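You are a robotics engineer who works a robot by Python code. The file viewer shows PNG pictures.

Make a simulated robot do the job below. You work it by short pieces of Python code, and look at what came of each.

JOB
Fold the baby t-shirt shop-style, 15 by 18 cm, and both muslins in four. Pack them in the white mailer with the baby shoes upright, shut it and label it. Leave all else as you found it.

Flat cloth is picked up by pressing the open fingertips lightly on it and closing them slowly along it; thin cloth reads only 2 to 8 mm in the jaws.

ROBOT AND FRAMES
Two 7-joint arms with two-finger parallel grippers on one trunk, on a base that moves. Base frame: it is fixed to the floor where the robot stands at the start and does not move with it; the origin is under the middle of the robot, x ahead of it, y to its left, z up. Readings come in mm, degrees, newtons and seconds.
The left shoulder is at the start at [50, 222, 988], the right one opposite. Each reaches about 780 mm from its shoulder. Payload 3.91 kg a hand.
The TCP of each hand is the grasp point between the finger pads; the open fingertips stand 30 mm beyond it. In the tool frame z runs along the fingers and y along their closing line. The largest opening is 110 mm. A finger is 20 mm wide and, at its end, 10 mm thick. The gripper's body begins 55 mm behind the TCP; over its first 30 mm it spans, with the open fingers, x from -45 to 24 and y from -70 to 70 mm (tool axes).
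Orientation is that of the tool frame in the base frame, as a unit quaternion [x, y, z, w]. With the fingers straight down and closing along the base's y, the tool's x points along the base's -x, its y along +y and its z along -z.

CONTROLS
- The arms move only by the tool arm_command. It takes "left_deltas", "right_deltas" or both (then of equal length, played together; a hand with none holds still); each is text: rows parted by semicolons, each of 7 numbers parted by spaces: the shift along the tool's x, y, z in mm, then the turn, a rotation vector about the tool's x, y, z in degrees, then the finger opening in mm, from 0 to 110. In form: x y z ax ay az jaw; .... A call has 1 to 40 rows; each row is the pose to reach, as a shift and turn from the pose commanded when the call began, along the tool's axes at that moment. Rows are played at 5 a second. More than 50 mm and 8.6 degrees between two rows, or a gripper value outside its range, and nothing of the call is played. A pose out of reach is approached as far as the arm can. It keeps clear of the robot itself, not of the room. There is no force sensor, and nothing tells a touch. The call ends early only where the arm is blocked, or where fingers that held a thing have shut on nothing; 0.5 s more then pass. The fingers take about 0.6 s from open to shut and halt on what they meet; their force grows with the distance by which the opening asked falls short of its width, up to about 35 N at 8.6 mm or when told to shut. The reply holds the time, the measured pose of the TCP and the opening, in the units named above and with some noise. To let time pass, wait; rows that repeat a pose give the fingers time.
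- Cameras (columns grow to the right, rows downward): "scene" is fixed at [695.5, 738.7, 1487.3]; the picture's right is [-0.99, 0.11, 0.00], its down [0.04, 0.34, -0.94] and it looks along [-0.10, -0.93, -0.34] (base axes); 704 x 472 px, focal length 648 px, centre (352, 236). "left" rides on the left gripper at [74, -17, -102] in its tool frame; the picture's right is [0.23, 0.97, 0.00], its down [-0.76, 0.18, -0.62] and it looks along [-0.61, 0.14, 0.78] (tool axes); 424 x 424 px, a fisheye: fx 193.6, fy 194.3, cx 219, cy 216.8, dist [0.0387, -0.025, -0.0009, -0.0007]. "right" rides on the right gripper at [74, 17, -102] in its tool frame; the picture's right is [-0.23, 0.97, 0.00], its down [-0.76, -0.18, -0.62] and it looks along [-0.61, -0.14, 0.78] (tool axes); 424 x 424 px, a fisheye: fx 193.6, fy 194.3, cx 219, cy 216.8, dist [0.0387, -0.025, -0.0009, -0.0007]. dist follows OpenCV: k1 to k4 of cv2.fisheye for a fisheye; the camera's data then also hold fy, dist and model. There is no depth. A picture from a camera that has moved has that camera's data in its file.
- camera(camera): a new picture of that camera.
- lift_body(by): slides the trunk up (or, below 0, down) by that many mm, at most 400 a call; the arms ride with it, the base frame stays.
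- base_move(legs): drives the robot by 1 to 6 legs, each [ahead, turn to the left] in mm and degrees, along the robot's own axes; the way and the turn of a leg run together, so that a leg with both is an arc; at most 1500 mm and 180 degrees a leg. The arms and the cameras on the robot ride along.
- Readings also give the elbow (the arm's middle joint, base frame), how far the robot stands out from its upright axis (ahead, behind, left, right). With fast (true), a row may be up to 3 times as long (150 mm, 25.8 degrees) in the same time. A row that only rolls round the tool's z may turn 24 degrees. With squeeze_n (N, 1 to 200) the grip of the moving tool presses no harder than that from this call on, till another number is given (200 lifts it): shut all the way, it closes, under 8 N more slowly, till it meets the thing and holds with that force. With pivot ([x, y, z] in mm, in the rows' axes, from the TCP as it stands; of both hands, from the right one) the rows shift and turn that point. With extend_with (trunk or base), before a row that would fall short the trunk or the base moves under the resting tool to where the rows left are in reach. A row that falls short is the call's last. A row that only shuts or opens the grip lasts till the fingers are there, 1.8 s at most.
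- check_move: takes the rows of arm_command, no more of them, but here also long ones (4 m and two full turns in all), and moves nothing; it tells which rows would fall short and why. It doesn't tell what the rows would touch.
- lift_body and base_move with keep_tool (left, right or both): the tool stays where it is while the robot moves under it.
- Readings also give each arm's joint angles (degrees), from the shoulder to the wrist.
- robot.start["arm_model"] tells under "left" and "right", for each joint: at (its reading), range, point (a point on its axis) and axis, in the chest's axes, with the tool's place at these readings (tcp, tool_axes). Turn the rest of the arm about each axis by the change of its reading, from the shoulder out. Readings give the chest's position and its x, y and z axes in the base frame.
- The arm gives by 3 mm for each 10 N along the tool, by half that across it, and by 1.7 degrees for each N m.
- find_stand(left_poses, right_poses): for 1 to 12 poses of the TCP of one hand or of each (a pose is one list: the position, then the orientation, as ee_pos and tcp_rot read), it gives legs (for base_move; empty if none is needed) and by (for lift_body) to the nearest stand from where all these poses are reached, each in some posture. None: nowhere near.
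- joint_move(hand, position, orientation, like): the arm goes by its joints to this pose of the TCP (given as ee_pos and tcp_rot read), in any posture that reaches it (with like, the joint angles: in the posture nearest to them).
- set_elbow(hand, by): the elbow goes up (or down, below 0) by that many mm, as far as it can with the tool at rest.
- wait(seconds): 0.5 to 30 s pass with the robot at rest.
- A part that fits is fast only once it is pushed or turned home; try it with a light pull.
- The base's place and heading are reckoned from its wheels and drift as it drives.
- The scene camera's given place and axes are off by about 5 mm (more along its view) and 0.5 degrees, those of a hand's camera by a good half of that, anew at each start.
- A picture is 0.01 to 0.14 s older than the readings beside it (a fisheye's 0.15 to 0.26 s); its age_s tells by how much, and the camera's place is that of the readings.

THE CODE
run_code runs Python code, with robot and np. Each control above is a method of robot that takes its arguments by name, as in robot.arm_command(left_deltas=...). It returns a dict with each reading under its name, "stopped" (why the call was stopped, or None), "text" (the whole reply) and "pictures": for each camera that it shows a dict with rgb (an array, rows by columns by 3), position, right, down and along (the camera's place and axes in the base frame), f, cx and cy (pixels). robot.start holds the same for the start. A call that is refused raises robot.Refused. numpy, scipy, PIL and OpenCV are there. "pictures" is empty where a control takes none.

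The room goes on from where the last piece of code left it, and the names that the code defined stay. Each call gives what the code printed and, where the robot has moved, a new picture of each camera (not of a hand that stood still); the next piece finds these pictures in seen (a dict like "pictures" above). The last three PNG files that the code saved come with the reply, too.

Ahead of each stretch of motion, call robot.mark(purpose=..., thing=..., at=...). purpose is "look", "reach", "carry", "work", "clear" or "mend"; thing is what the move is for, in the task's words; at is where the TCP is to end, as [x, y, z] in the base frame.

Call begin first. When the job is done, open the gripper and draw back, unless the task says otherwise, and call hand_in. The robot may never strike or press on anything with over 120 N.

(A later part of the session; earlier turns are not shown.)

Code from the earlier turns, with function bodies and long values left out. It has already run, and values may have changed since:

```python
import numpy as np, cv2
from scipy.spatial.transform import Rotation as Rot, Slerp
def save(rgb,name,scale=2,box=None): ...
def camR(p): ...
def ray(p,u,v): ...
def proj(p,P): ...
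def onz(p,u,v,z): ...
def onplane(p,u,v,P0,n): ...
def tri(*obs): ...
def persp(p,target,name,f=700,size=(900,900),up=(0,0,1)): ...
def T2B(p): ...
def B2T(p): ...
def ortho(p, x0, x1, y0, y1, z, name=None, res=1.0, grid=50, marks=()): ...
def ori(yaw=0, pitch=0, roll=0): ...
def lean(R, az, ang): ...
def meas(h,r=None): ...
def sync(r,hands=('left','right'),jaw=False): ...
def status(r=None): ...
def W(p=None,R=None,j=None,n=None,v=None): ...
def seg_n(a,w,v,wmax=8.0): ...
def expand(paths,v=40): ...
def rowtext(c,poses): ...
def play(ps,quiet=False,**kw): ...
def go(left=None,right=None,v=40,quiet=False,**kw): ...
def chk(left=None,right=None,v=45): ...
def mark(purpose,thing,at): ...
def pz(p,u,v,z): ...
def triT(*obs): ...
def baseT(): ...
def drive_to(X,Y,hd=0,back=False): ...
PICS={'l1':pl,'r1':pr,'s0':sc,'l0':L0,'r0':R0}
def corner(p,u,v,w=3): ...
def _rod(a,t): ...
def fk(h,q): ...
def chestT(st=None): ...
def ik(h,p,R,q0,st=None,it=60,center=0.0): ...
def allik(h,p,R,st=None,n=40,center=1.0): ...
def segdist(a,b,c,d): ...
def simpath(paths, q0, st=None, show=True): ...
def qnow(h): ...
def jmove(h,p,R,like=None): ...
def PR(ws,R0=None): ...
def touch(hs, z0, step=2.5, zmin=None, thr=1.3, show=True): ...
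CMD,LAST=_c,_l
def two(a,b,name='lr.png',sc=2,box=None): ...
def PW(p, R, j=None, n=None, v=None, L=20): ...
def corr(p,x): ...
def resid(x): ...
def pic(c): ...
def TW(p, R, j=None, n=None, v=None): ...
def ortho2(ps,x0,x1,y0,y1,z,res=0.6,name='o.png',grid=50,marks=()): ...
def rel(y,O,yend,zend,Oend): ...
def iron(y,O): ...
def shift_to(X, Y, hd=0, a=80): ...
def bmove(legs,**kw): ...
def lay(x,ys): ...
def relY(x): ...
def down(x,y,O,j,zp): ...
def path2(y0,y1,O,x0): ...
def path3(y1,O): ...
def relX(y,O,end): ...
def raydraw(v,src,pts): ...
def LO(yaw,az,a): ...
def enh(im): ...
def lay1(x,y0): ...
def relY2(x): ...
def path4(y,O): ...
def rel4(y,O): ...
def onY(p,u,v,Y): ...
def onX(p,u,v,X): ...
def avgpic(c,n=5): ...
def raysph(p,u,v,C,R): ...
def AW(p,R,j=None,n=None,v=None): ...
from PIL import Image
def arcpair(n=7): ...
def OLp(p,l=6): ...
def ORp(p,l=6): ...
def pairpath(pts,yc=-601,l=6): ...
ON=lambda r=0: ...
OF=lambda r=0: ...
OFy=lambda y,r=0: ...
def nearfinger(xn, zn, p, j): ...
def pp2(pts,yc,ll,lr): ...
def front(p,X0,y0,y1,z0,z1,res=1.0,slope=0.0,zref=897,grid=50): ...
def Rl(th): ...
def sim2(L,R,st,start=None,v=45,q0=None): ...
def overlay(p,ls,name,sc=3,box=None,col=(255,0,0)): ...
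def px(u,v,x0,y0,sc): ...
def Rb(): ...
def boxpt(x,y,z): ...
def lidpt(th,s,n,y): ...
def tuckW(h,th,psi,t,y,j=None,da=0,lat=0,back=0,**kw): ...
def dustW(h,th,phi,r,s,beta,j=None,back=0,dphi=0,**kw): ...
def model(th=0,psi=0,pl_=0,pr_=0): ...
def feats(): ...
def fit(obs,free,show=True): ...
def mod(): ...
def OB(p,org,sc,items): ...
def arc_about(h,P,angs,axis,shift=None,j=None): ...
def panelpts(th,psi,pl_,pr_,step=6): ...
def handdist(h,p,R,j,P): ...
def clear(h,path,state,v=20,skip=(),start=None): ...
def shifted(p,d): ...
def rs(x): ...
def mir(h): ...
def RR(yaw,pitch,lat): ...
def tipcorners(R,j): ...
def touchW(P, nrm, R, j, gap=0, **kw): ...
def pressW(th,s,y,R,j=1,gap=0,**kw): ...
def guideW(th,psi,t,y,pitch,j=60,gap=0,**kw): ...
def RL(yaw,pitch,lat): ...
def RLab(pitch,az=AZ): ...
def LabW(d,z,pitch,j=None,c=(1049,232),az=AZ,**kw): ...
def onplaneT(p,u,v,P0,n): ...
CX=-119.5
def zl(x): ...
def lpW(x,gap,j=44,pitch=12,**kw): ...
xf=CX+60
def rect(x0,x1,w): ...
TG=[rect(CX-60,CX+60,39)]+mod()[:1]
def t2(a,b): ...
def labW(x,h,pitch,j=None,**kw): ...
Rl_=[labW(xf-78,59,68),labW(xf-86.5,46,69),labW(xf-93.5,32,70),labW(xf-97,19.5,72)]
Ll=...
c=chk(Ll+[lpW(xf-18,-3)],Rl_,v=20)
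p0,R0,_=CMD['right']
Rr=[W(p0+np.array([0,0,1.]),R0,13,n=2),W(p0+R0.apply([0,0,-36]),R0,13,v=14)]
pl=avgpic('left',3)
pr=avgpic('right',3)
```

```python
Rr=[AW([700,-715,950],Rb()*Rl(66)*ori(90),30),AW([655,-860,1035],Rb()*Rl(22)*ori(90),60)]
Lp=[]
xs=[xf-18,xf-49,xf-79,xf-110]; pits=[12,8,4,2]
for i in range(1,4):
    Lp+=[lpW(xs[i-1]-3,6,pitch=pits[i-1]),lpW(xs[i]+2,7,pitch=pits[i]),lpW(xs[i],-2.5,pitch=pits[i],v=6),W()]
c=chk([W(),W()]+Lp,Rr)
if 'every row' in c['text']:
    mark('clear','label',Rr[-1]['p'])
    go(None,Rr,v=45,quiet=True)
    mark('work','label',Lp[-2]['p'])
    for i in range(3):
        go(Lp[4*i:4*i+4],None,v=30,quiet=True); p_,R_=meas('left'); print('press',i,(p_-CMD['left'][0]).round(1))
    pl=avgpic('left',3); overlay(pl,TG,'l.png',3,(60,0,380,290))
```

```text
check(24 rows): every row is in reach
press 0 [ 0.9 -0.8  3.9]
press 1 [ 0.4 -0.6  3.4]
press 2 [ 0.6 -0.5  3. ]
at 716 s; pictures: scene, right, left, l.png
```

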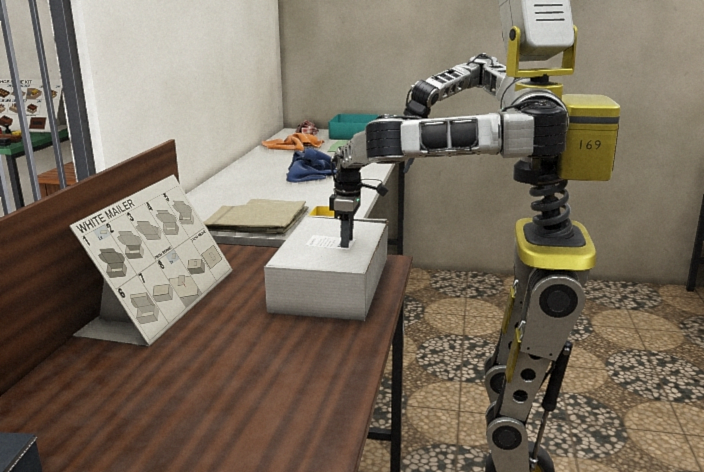

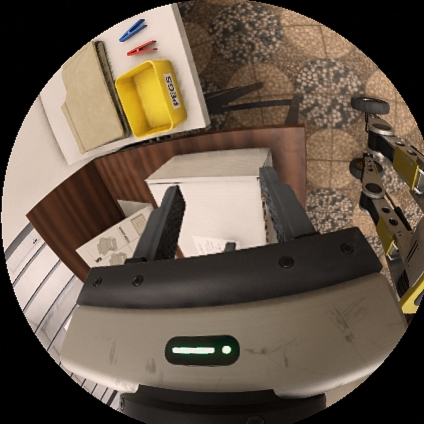

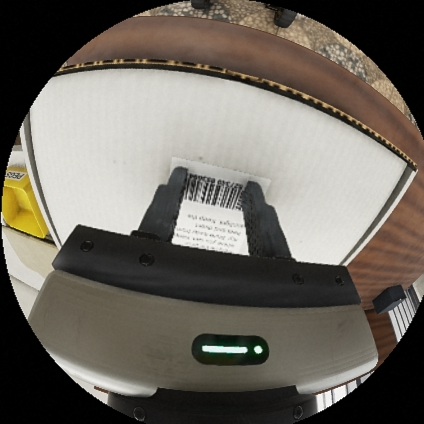

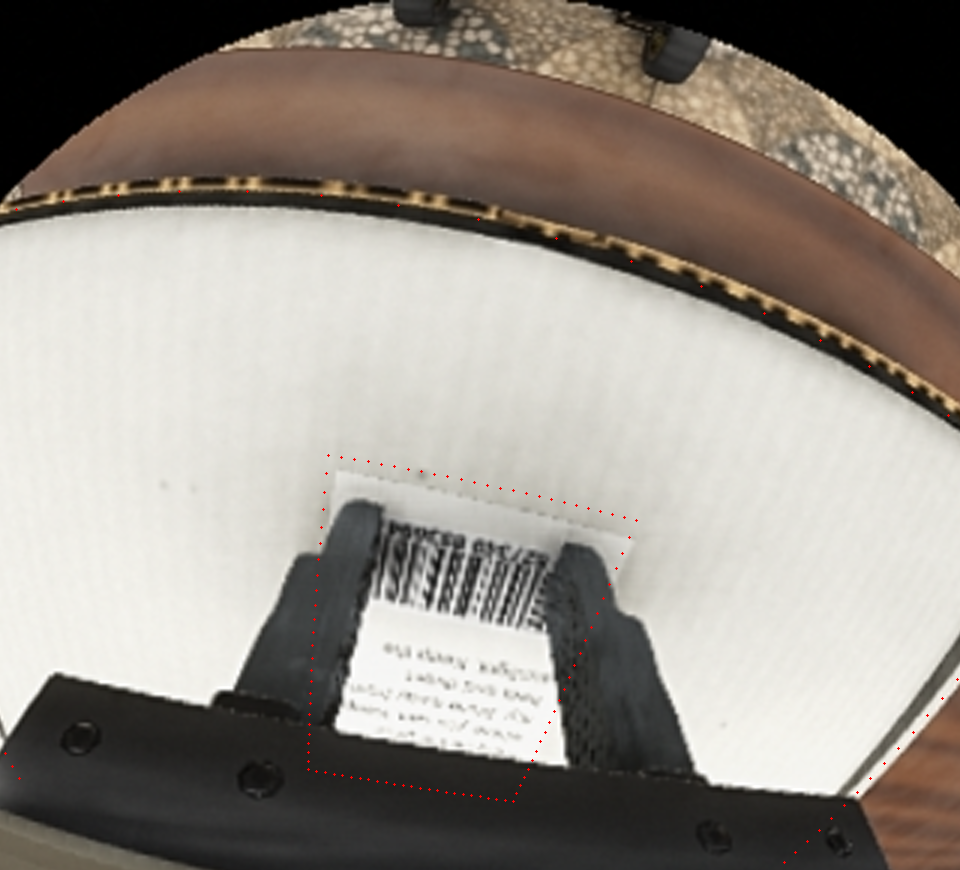

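```python
mark('clear','label',[620,-440,1060])
go([lpW(xs[3],25,pitch=2,v=14),AW(boxpt(-165,25,990),Rb()*ori(0,0),60)],None,v=35,quiet=True)
pl=avgpic('left',6); PICS['l56']=pl
ortho2([pl],640,920,-820,-390,896.5,0.45,'o.png',50)
go([AW([620,-430,1035],ori(0,8),70)],None,v=45)
pl=avgpic('left',6); sa=avgpic('scene',8); PICS['s57']=sa
persp(pl,T2B(boxpt(CX,0,896)),'p.png',f=1100,size=(1000,700)); save(sa['rgb'],'s.png',6,box=(250,190,420,330))
```

```text
left T [ 615.7 -430.3 1065. ] err [-0.2 -0.3  0.3] rot err 0.3 jaw 68.2 q [107.9, 52.2, -106.4, 130.7, 88.8, -79.2, 77.1] elb [ 499. -158. 1294.]
right T [ 644.4 -860.1 1062. ] err [ 0.7 -0.2 -0.8] rot err 0.1 jaw 60.2 q [112.9, 71.9, -115.0, 135.4, 72.4, -73.4, -23.1] elb [  423. -1104.  1273.]
t 719.3 base [ 262.1 -605.1] hd 0.6 chest z 1238.4 stopped None
at 719 s; pictures: scene, left, o.png, p.png, s.png
```

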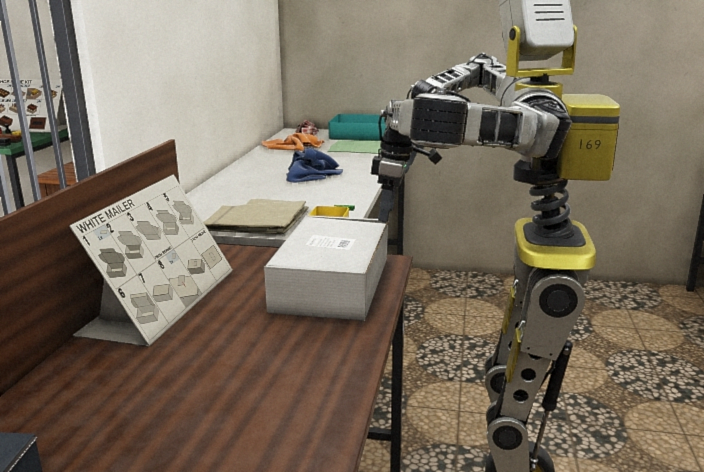

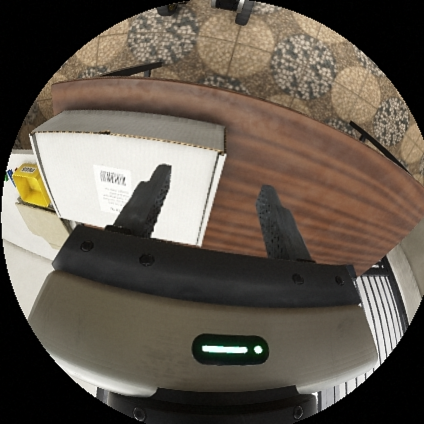

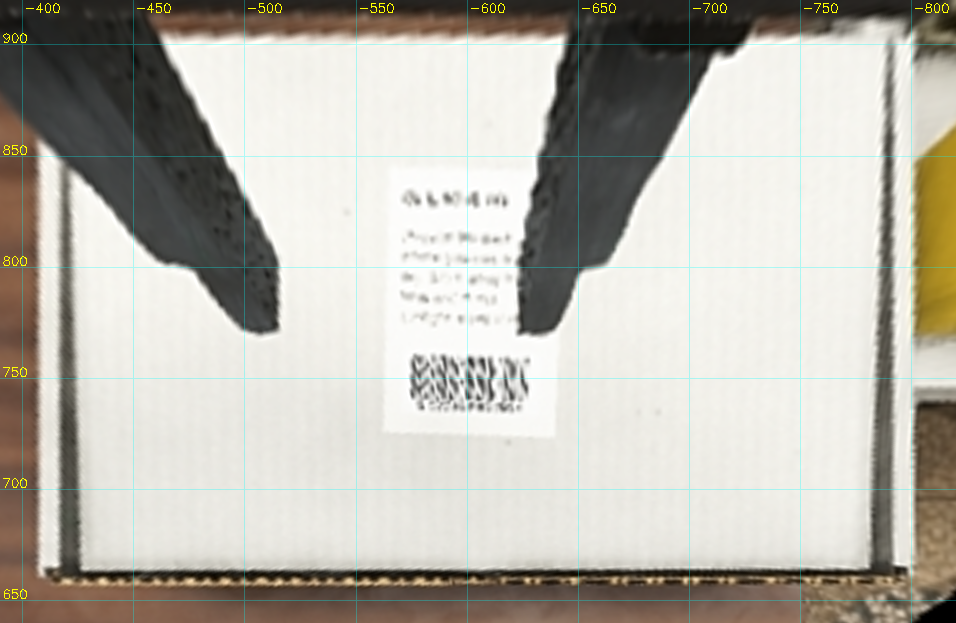

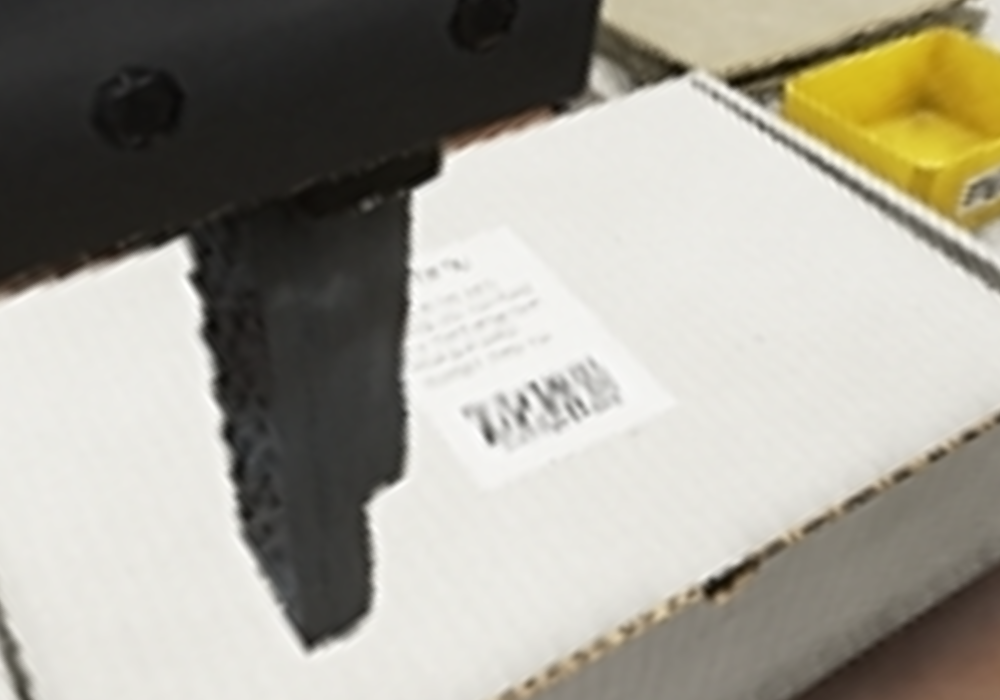

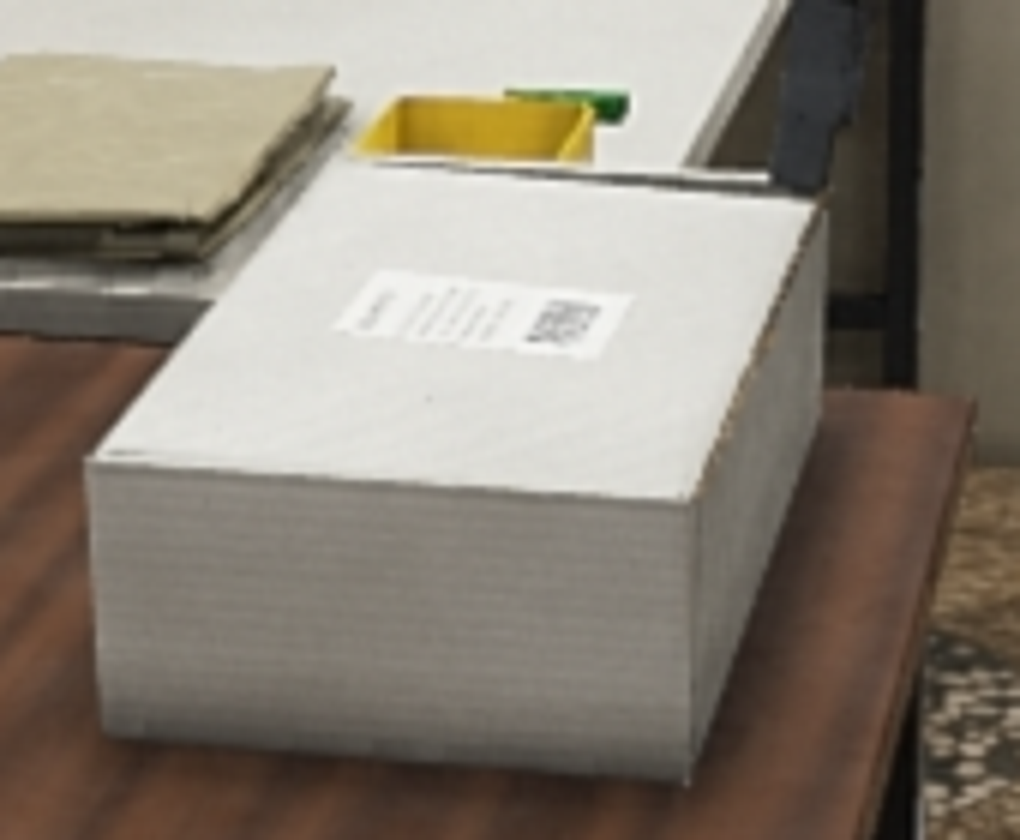

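```python
s0=robot.start['pictures']['scene']['rgb']
Image.fromarray(np.hstack([np.asarray(s0).astype(np.uint8),np.asarray(sa['rgb']).astype(np.uint8)])).save('cmp.png')
a=np.asarray(s0).astype(np.uint8)[100:360,0:420]; b=np.asarray(sa['rgb']).astype(np.uint8)[100:360,0:420]
save(np.vstack([a,b]),'cmp2.png',2.2); status()
```

```text
left T [ 615.7 -430.3 1065. ] err [-0.2 -0.3  0.3] rot err 0.3 jaw 68.2 q [107.9, 52.2, -106.4, 130.7, 88.8, -79.2, 77.1] elb [ 499. -158. 1294.]
right T [ 644.4 -860.1 1062. ] err [ 0.7 -0.2 -0.8] rot err 0.1 jaw 60.2 q [112.9, 71.9, -115.0, 135.4, 72.4, -73.4, -23.1] elb [  423. -1104.  1273.]
t 719.3 base [ 262.1 -605.1] hd 0.6 chest z 1238.4 stopped None
at 719 s; pictures: cmp.png, cmp2.png
```

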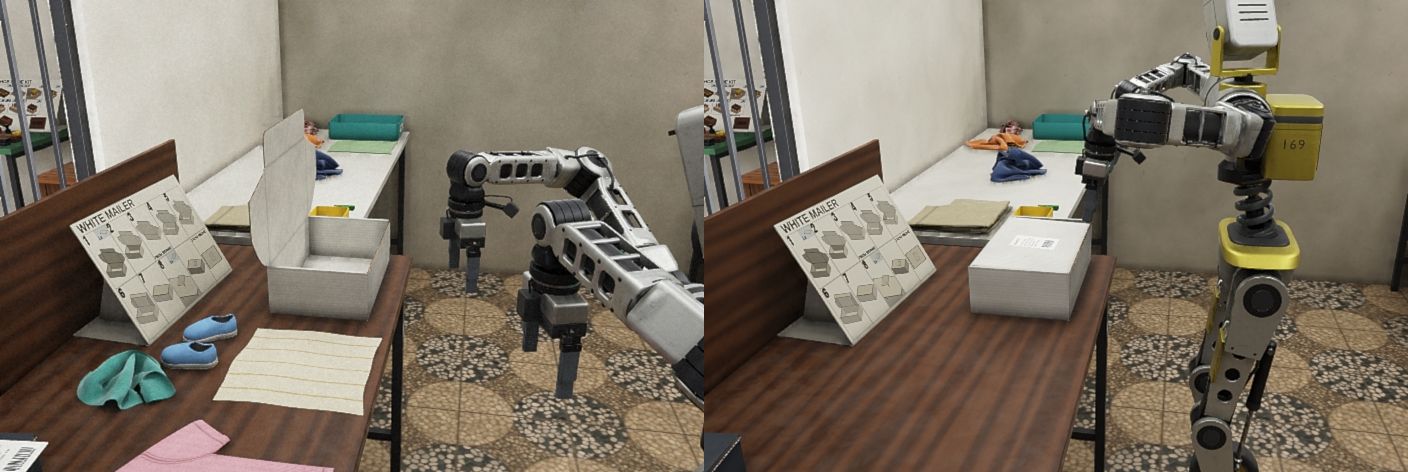

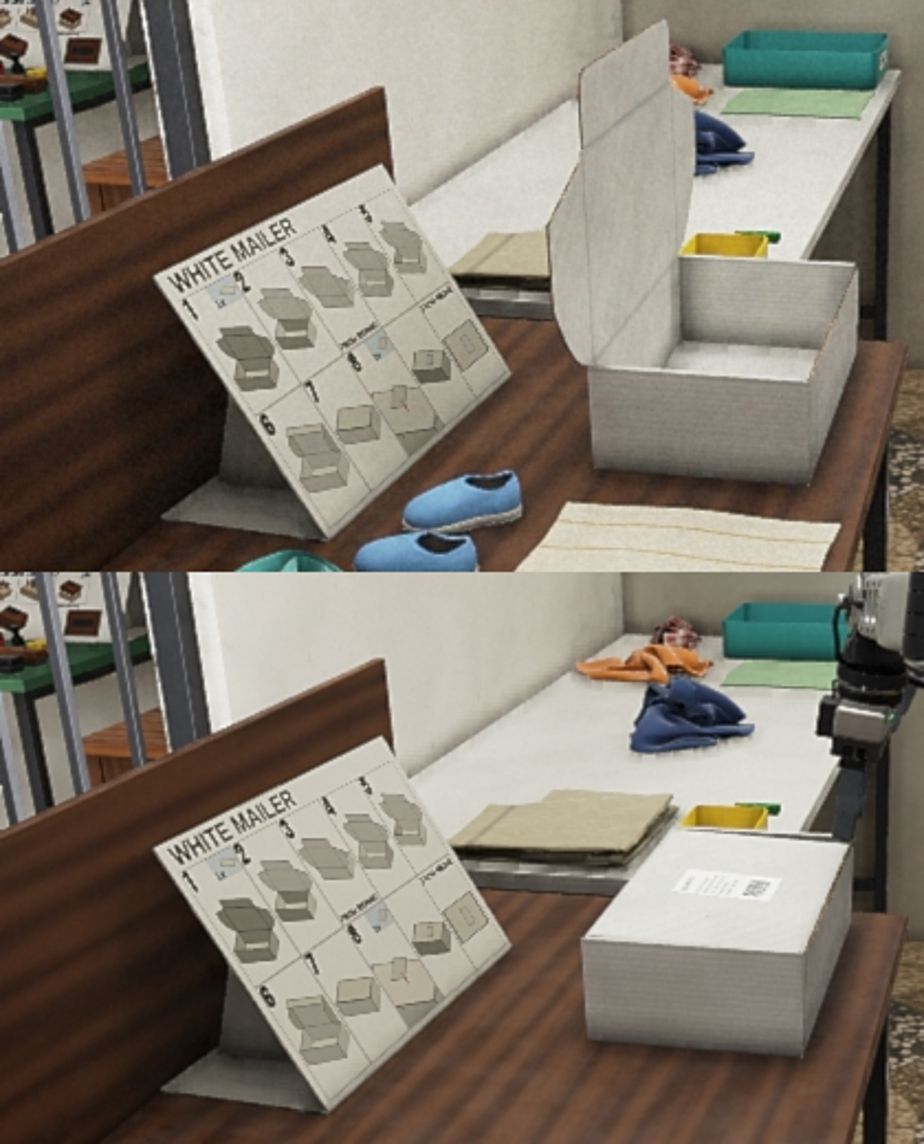

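Request:
hand_in()

```text
Handed in.
```

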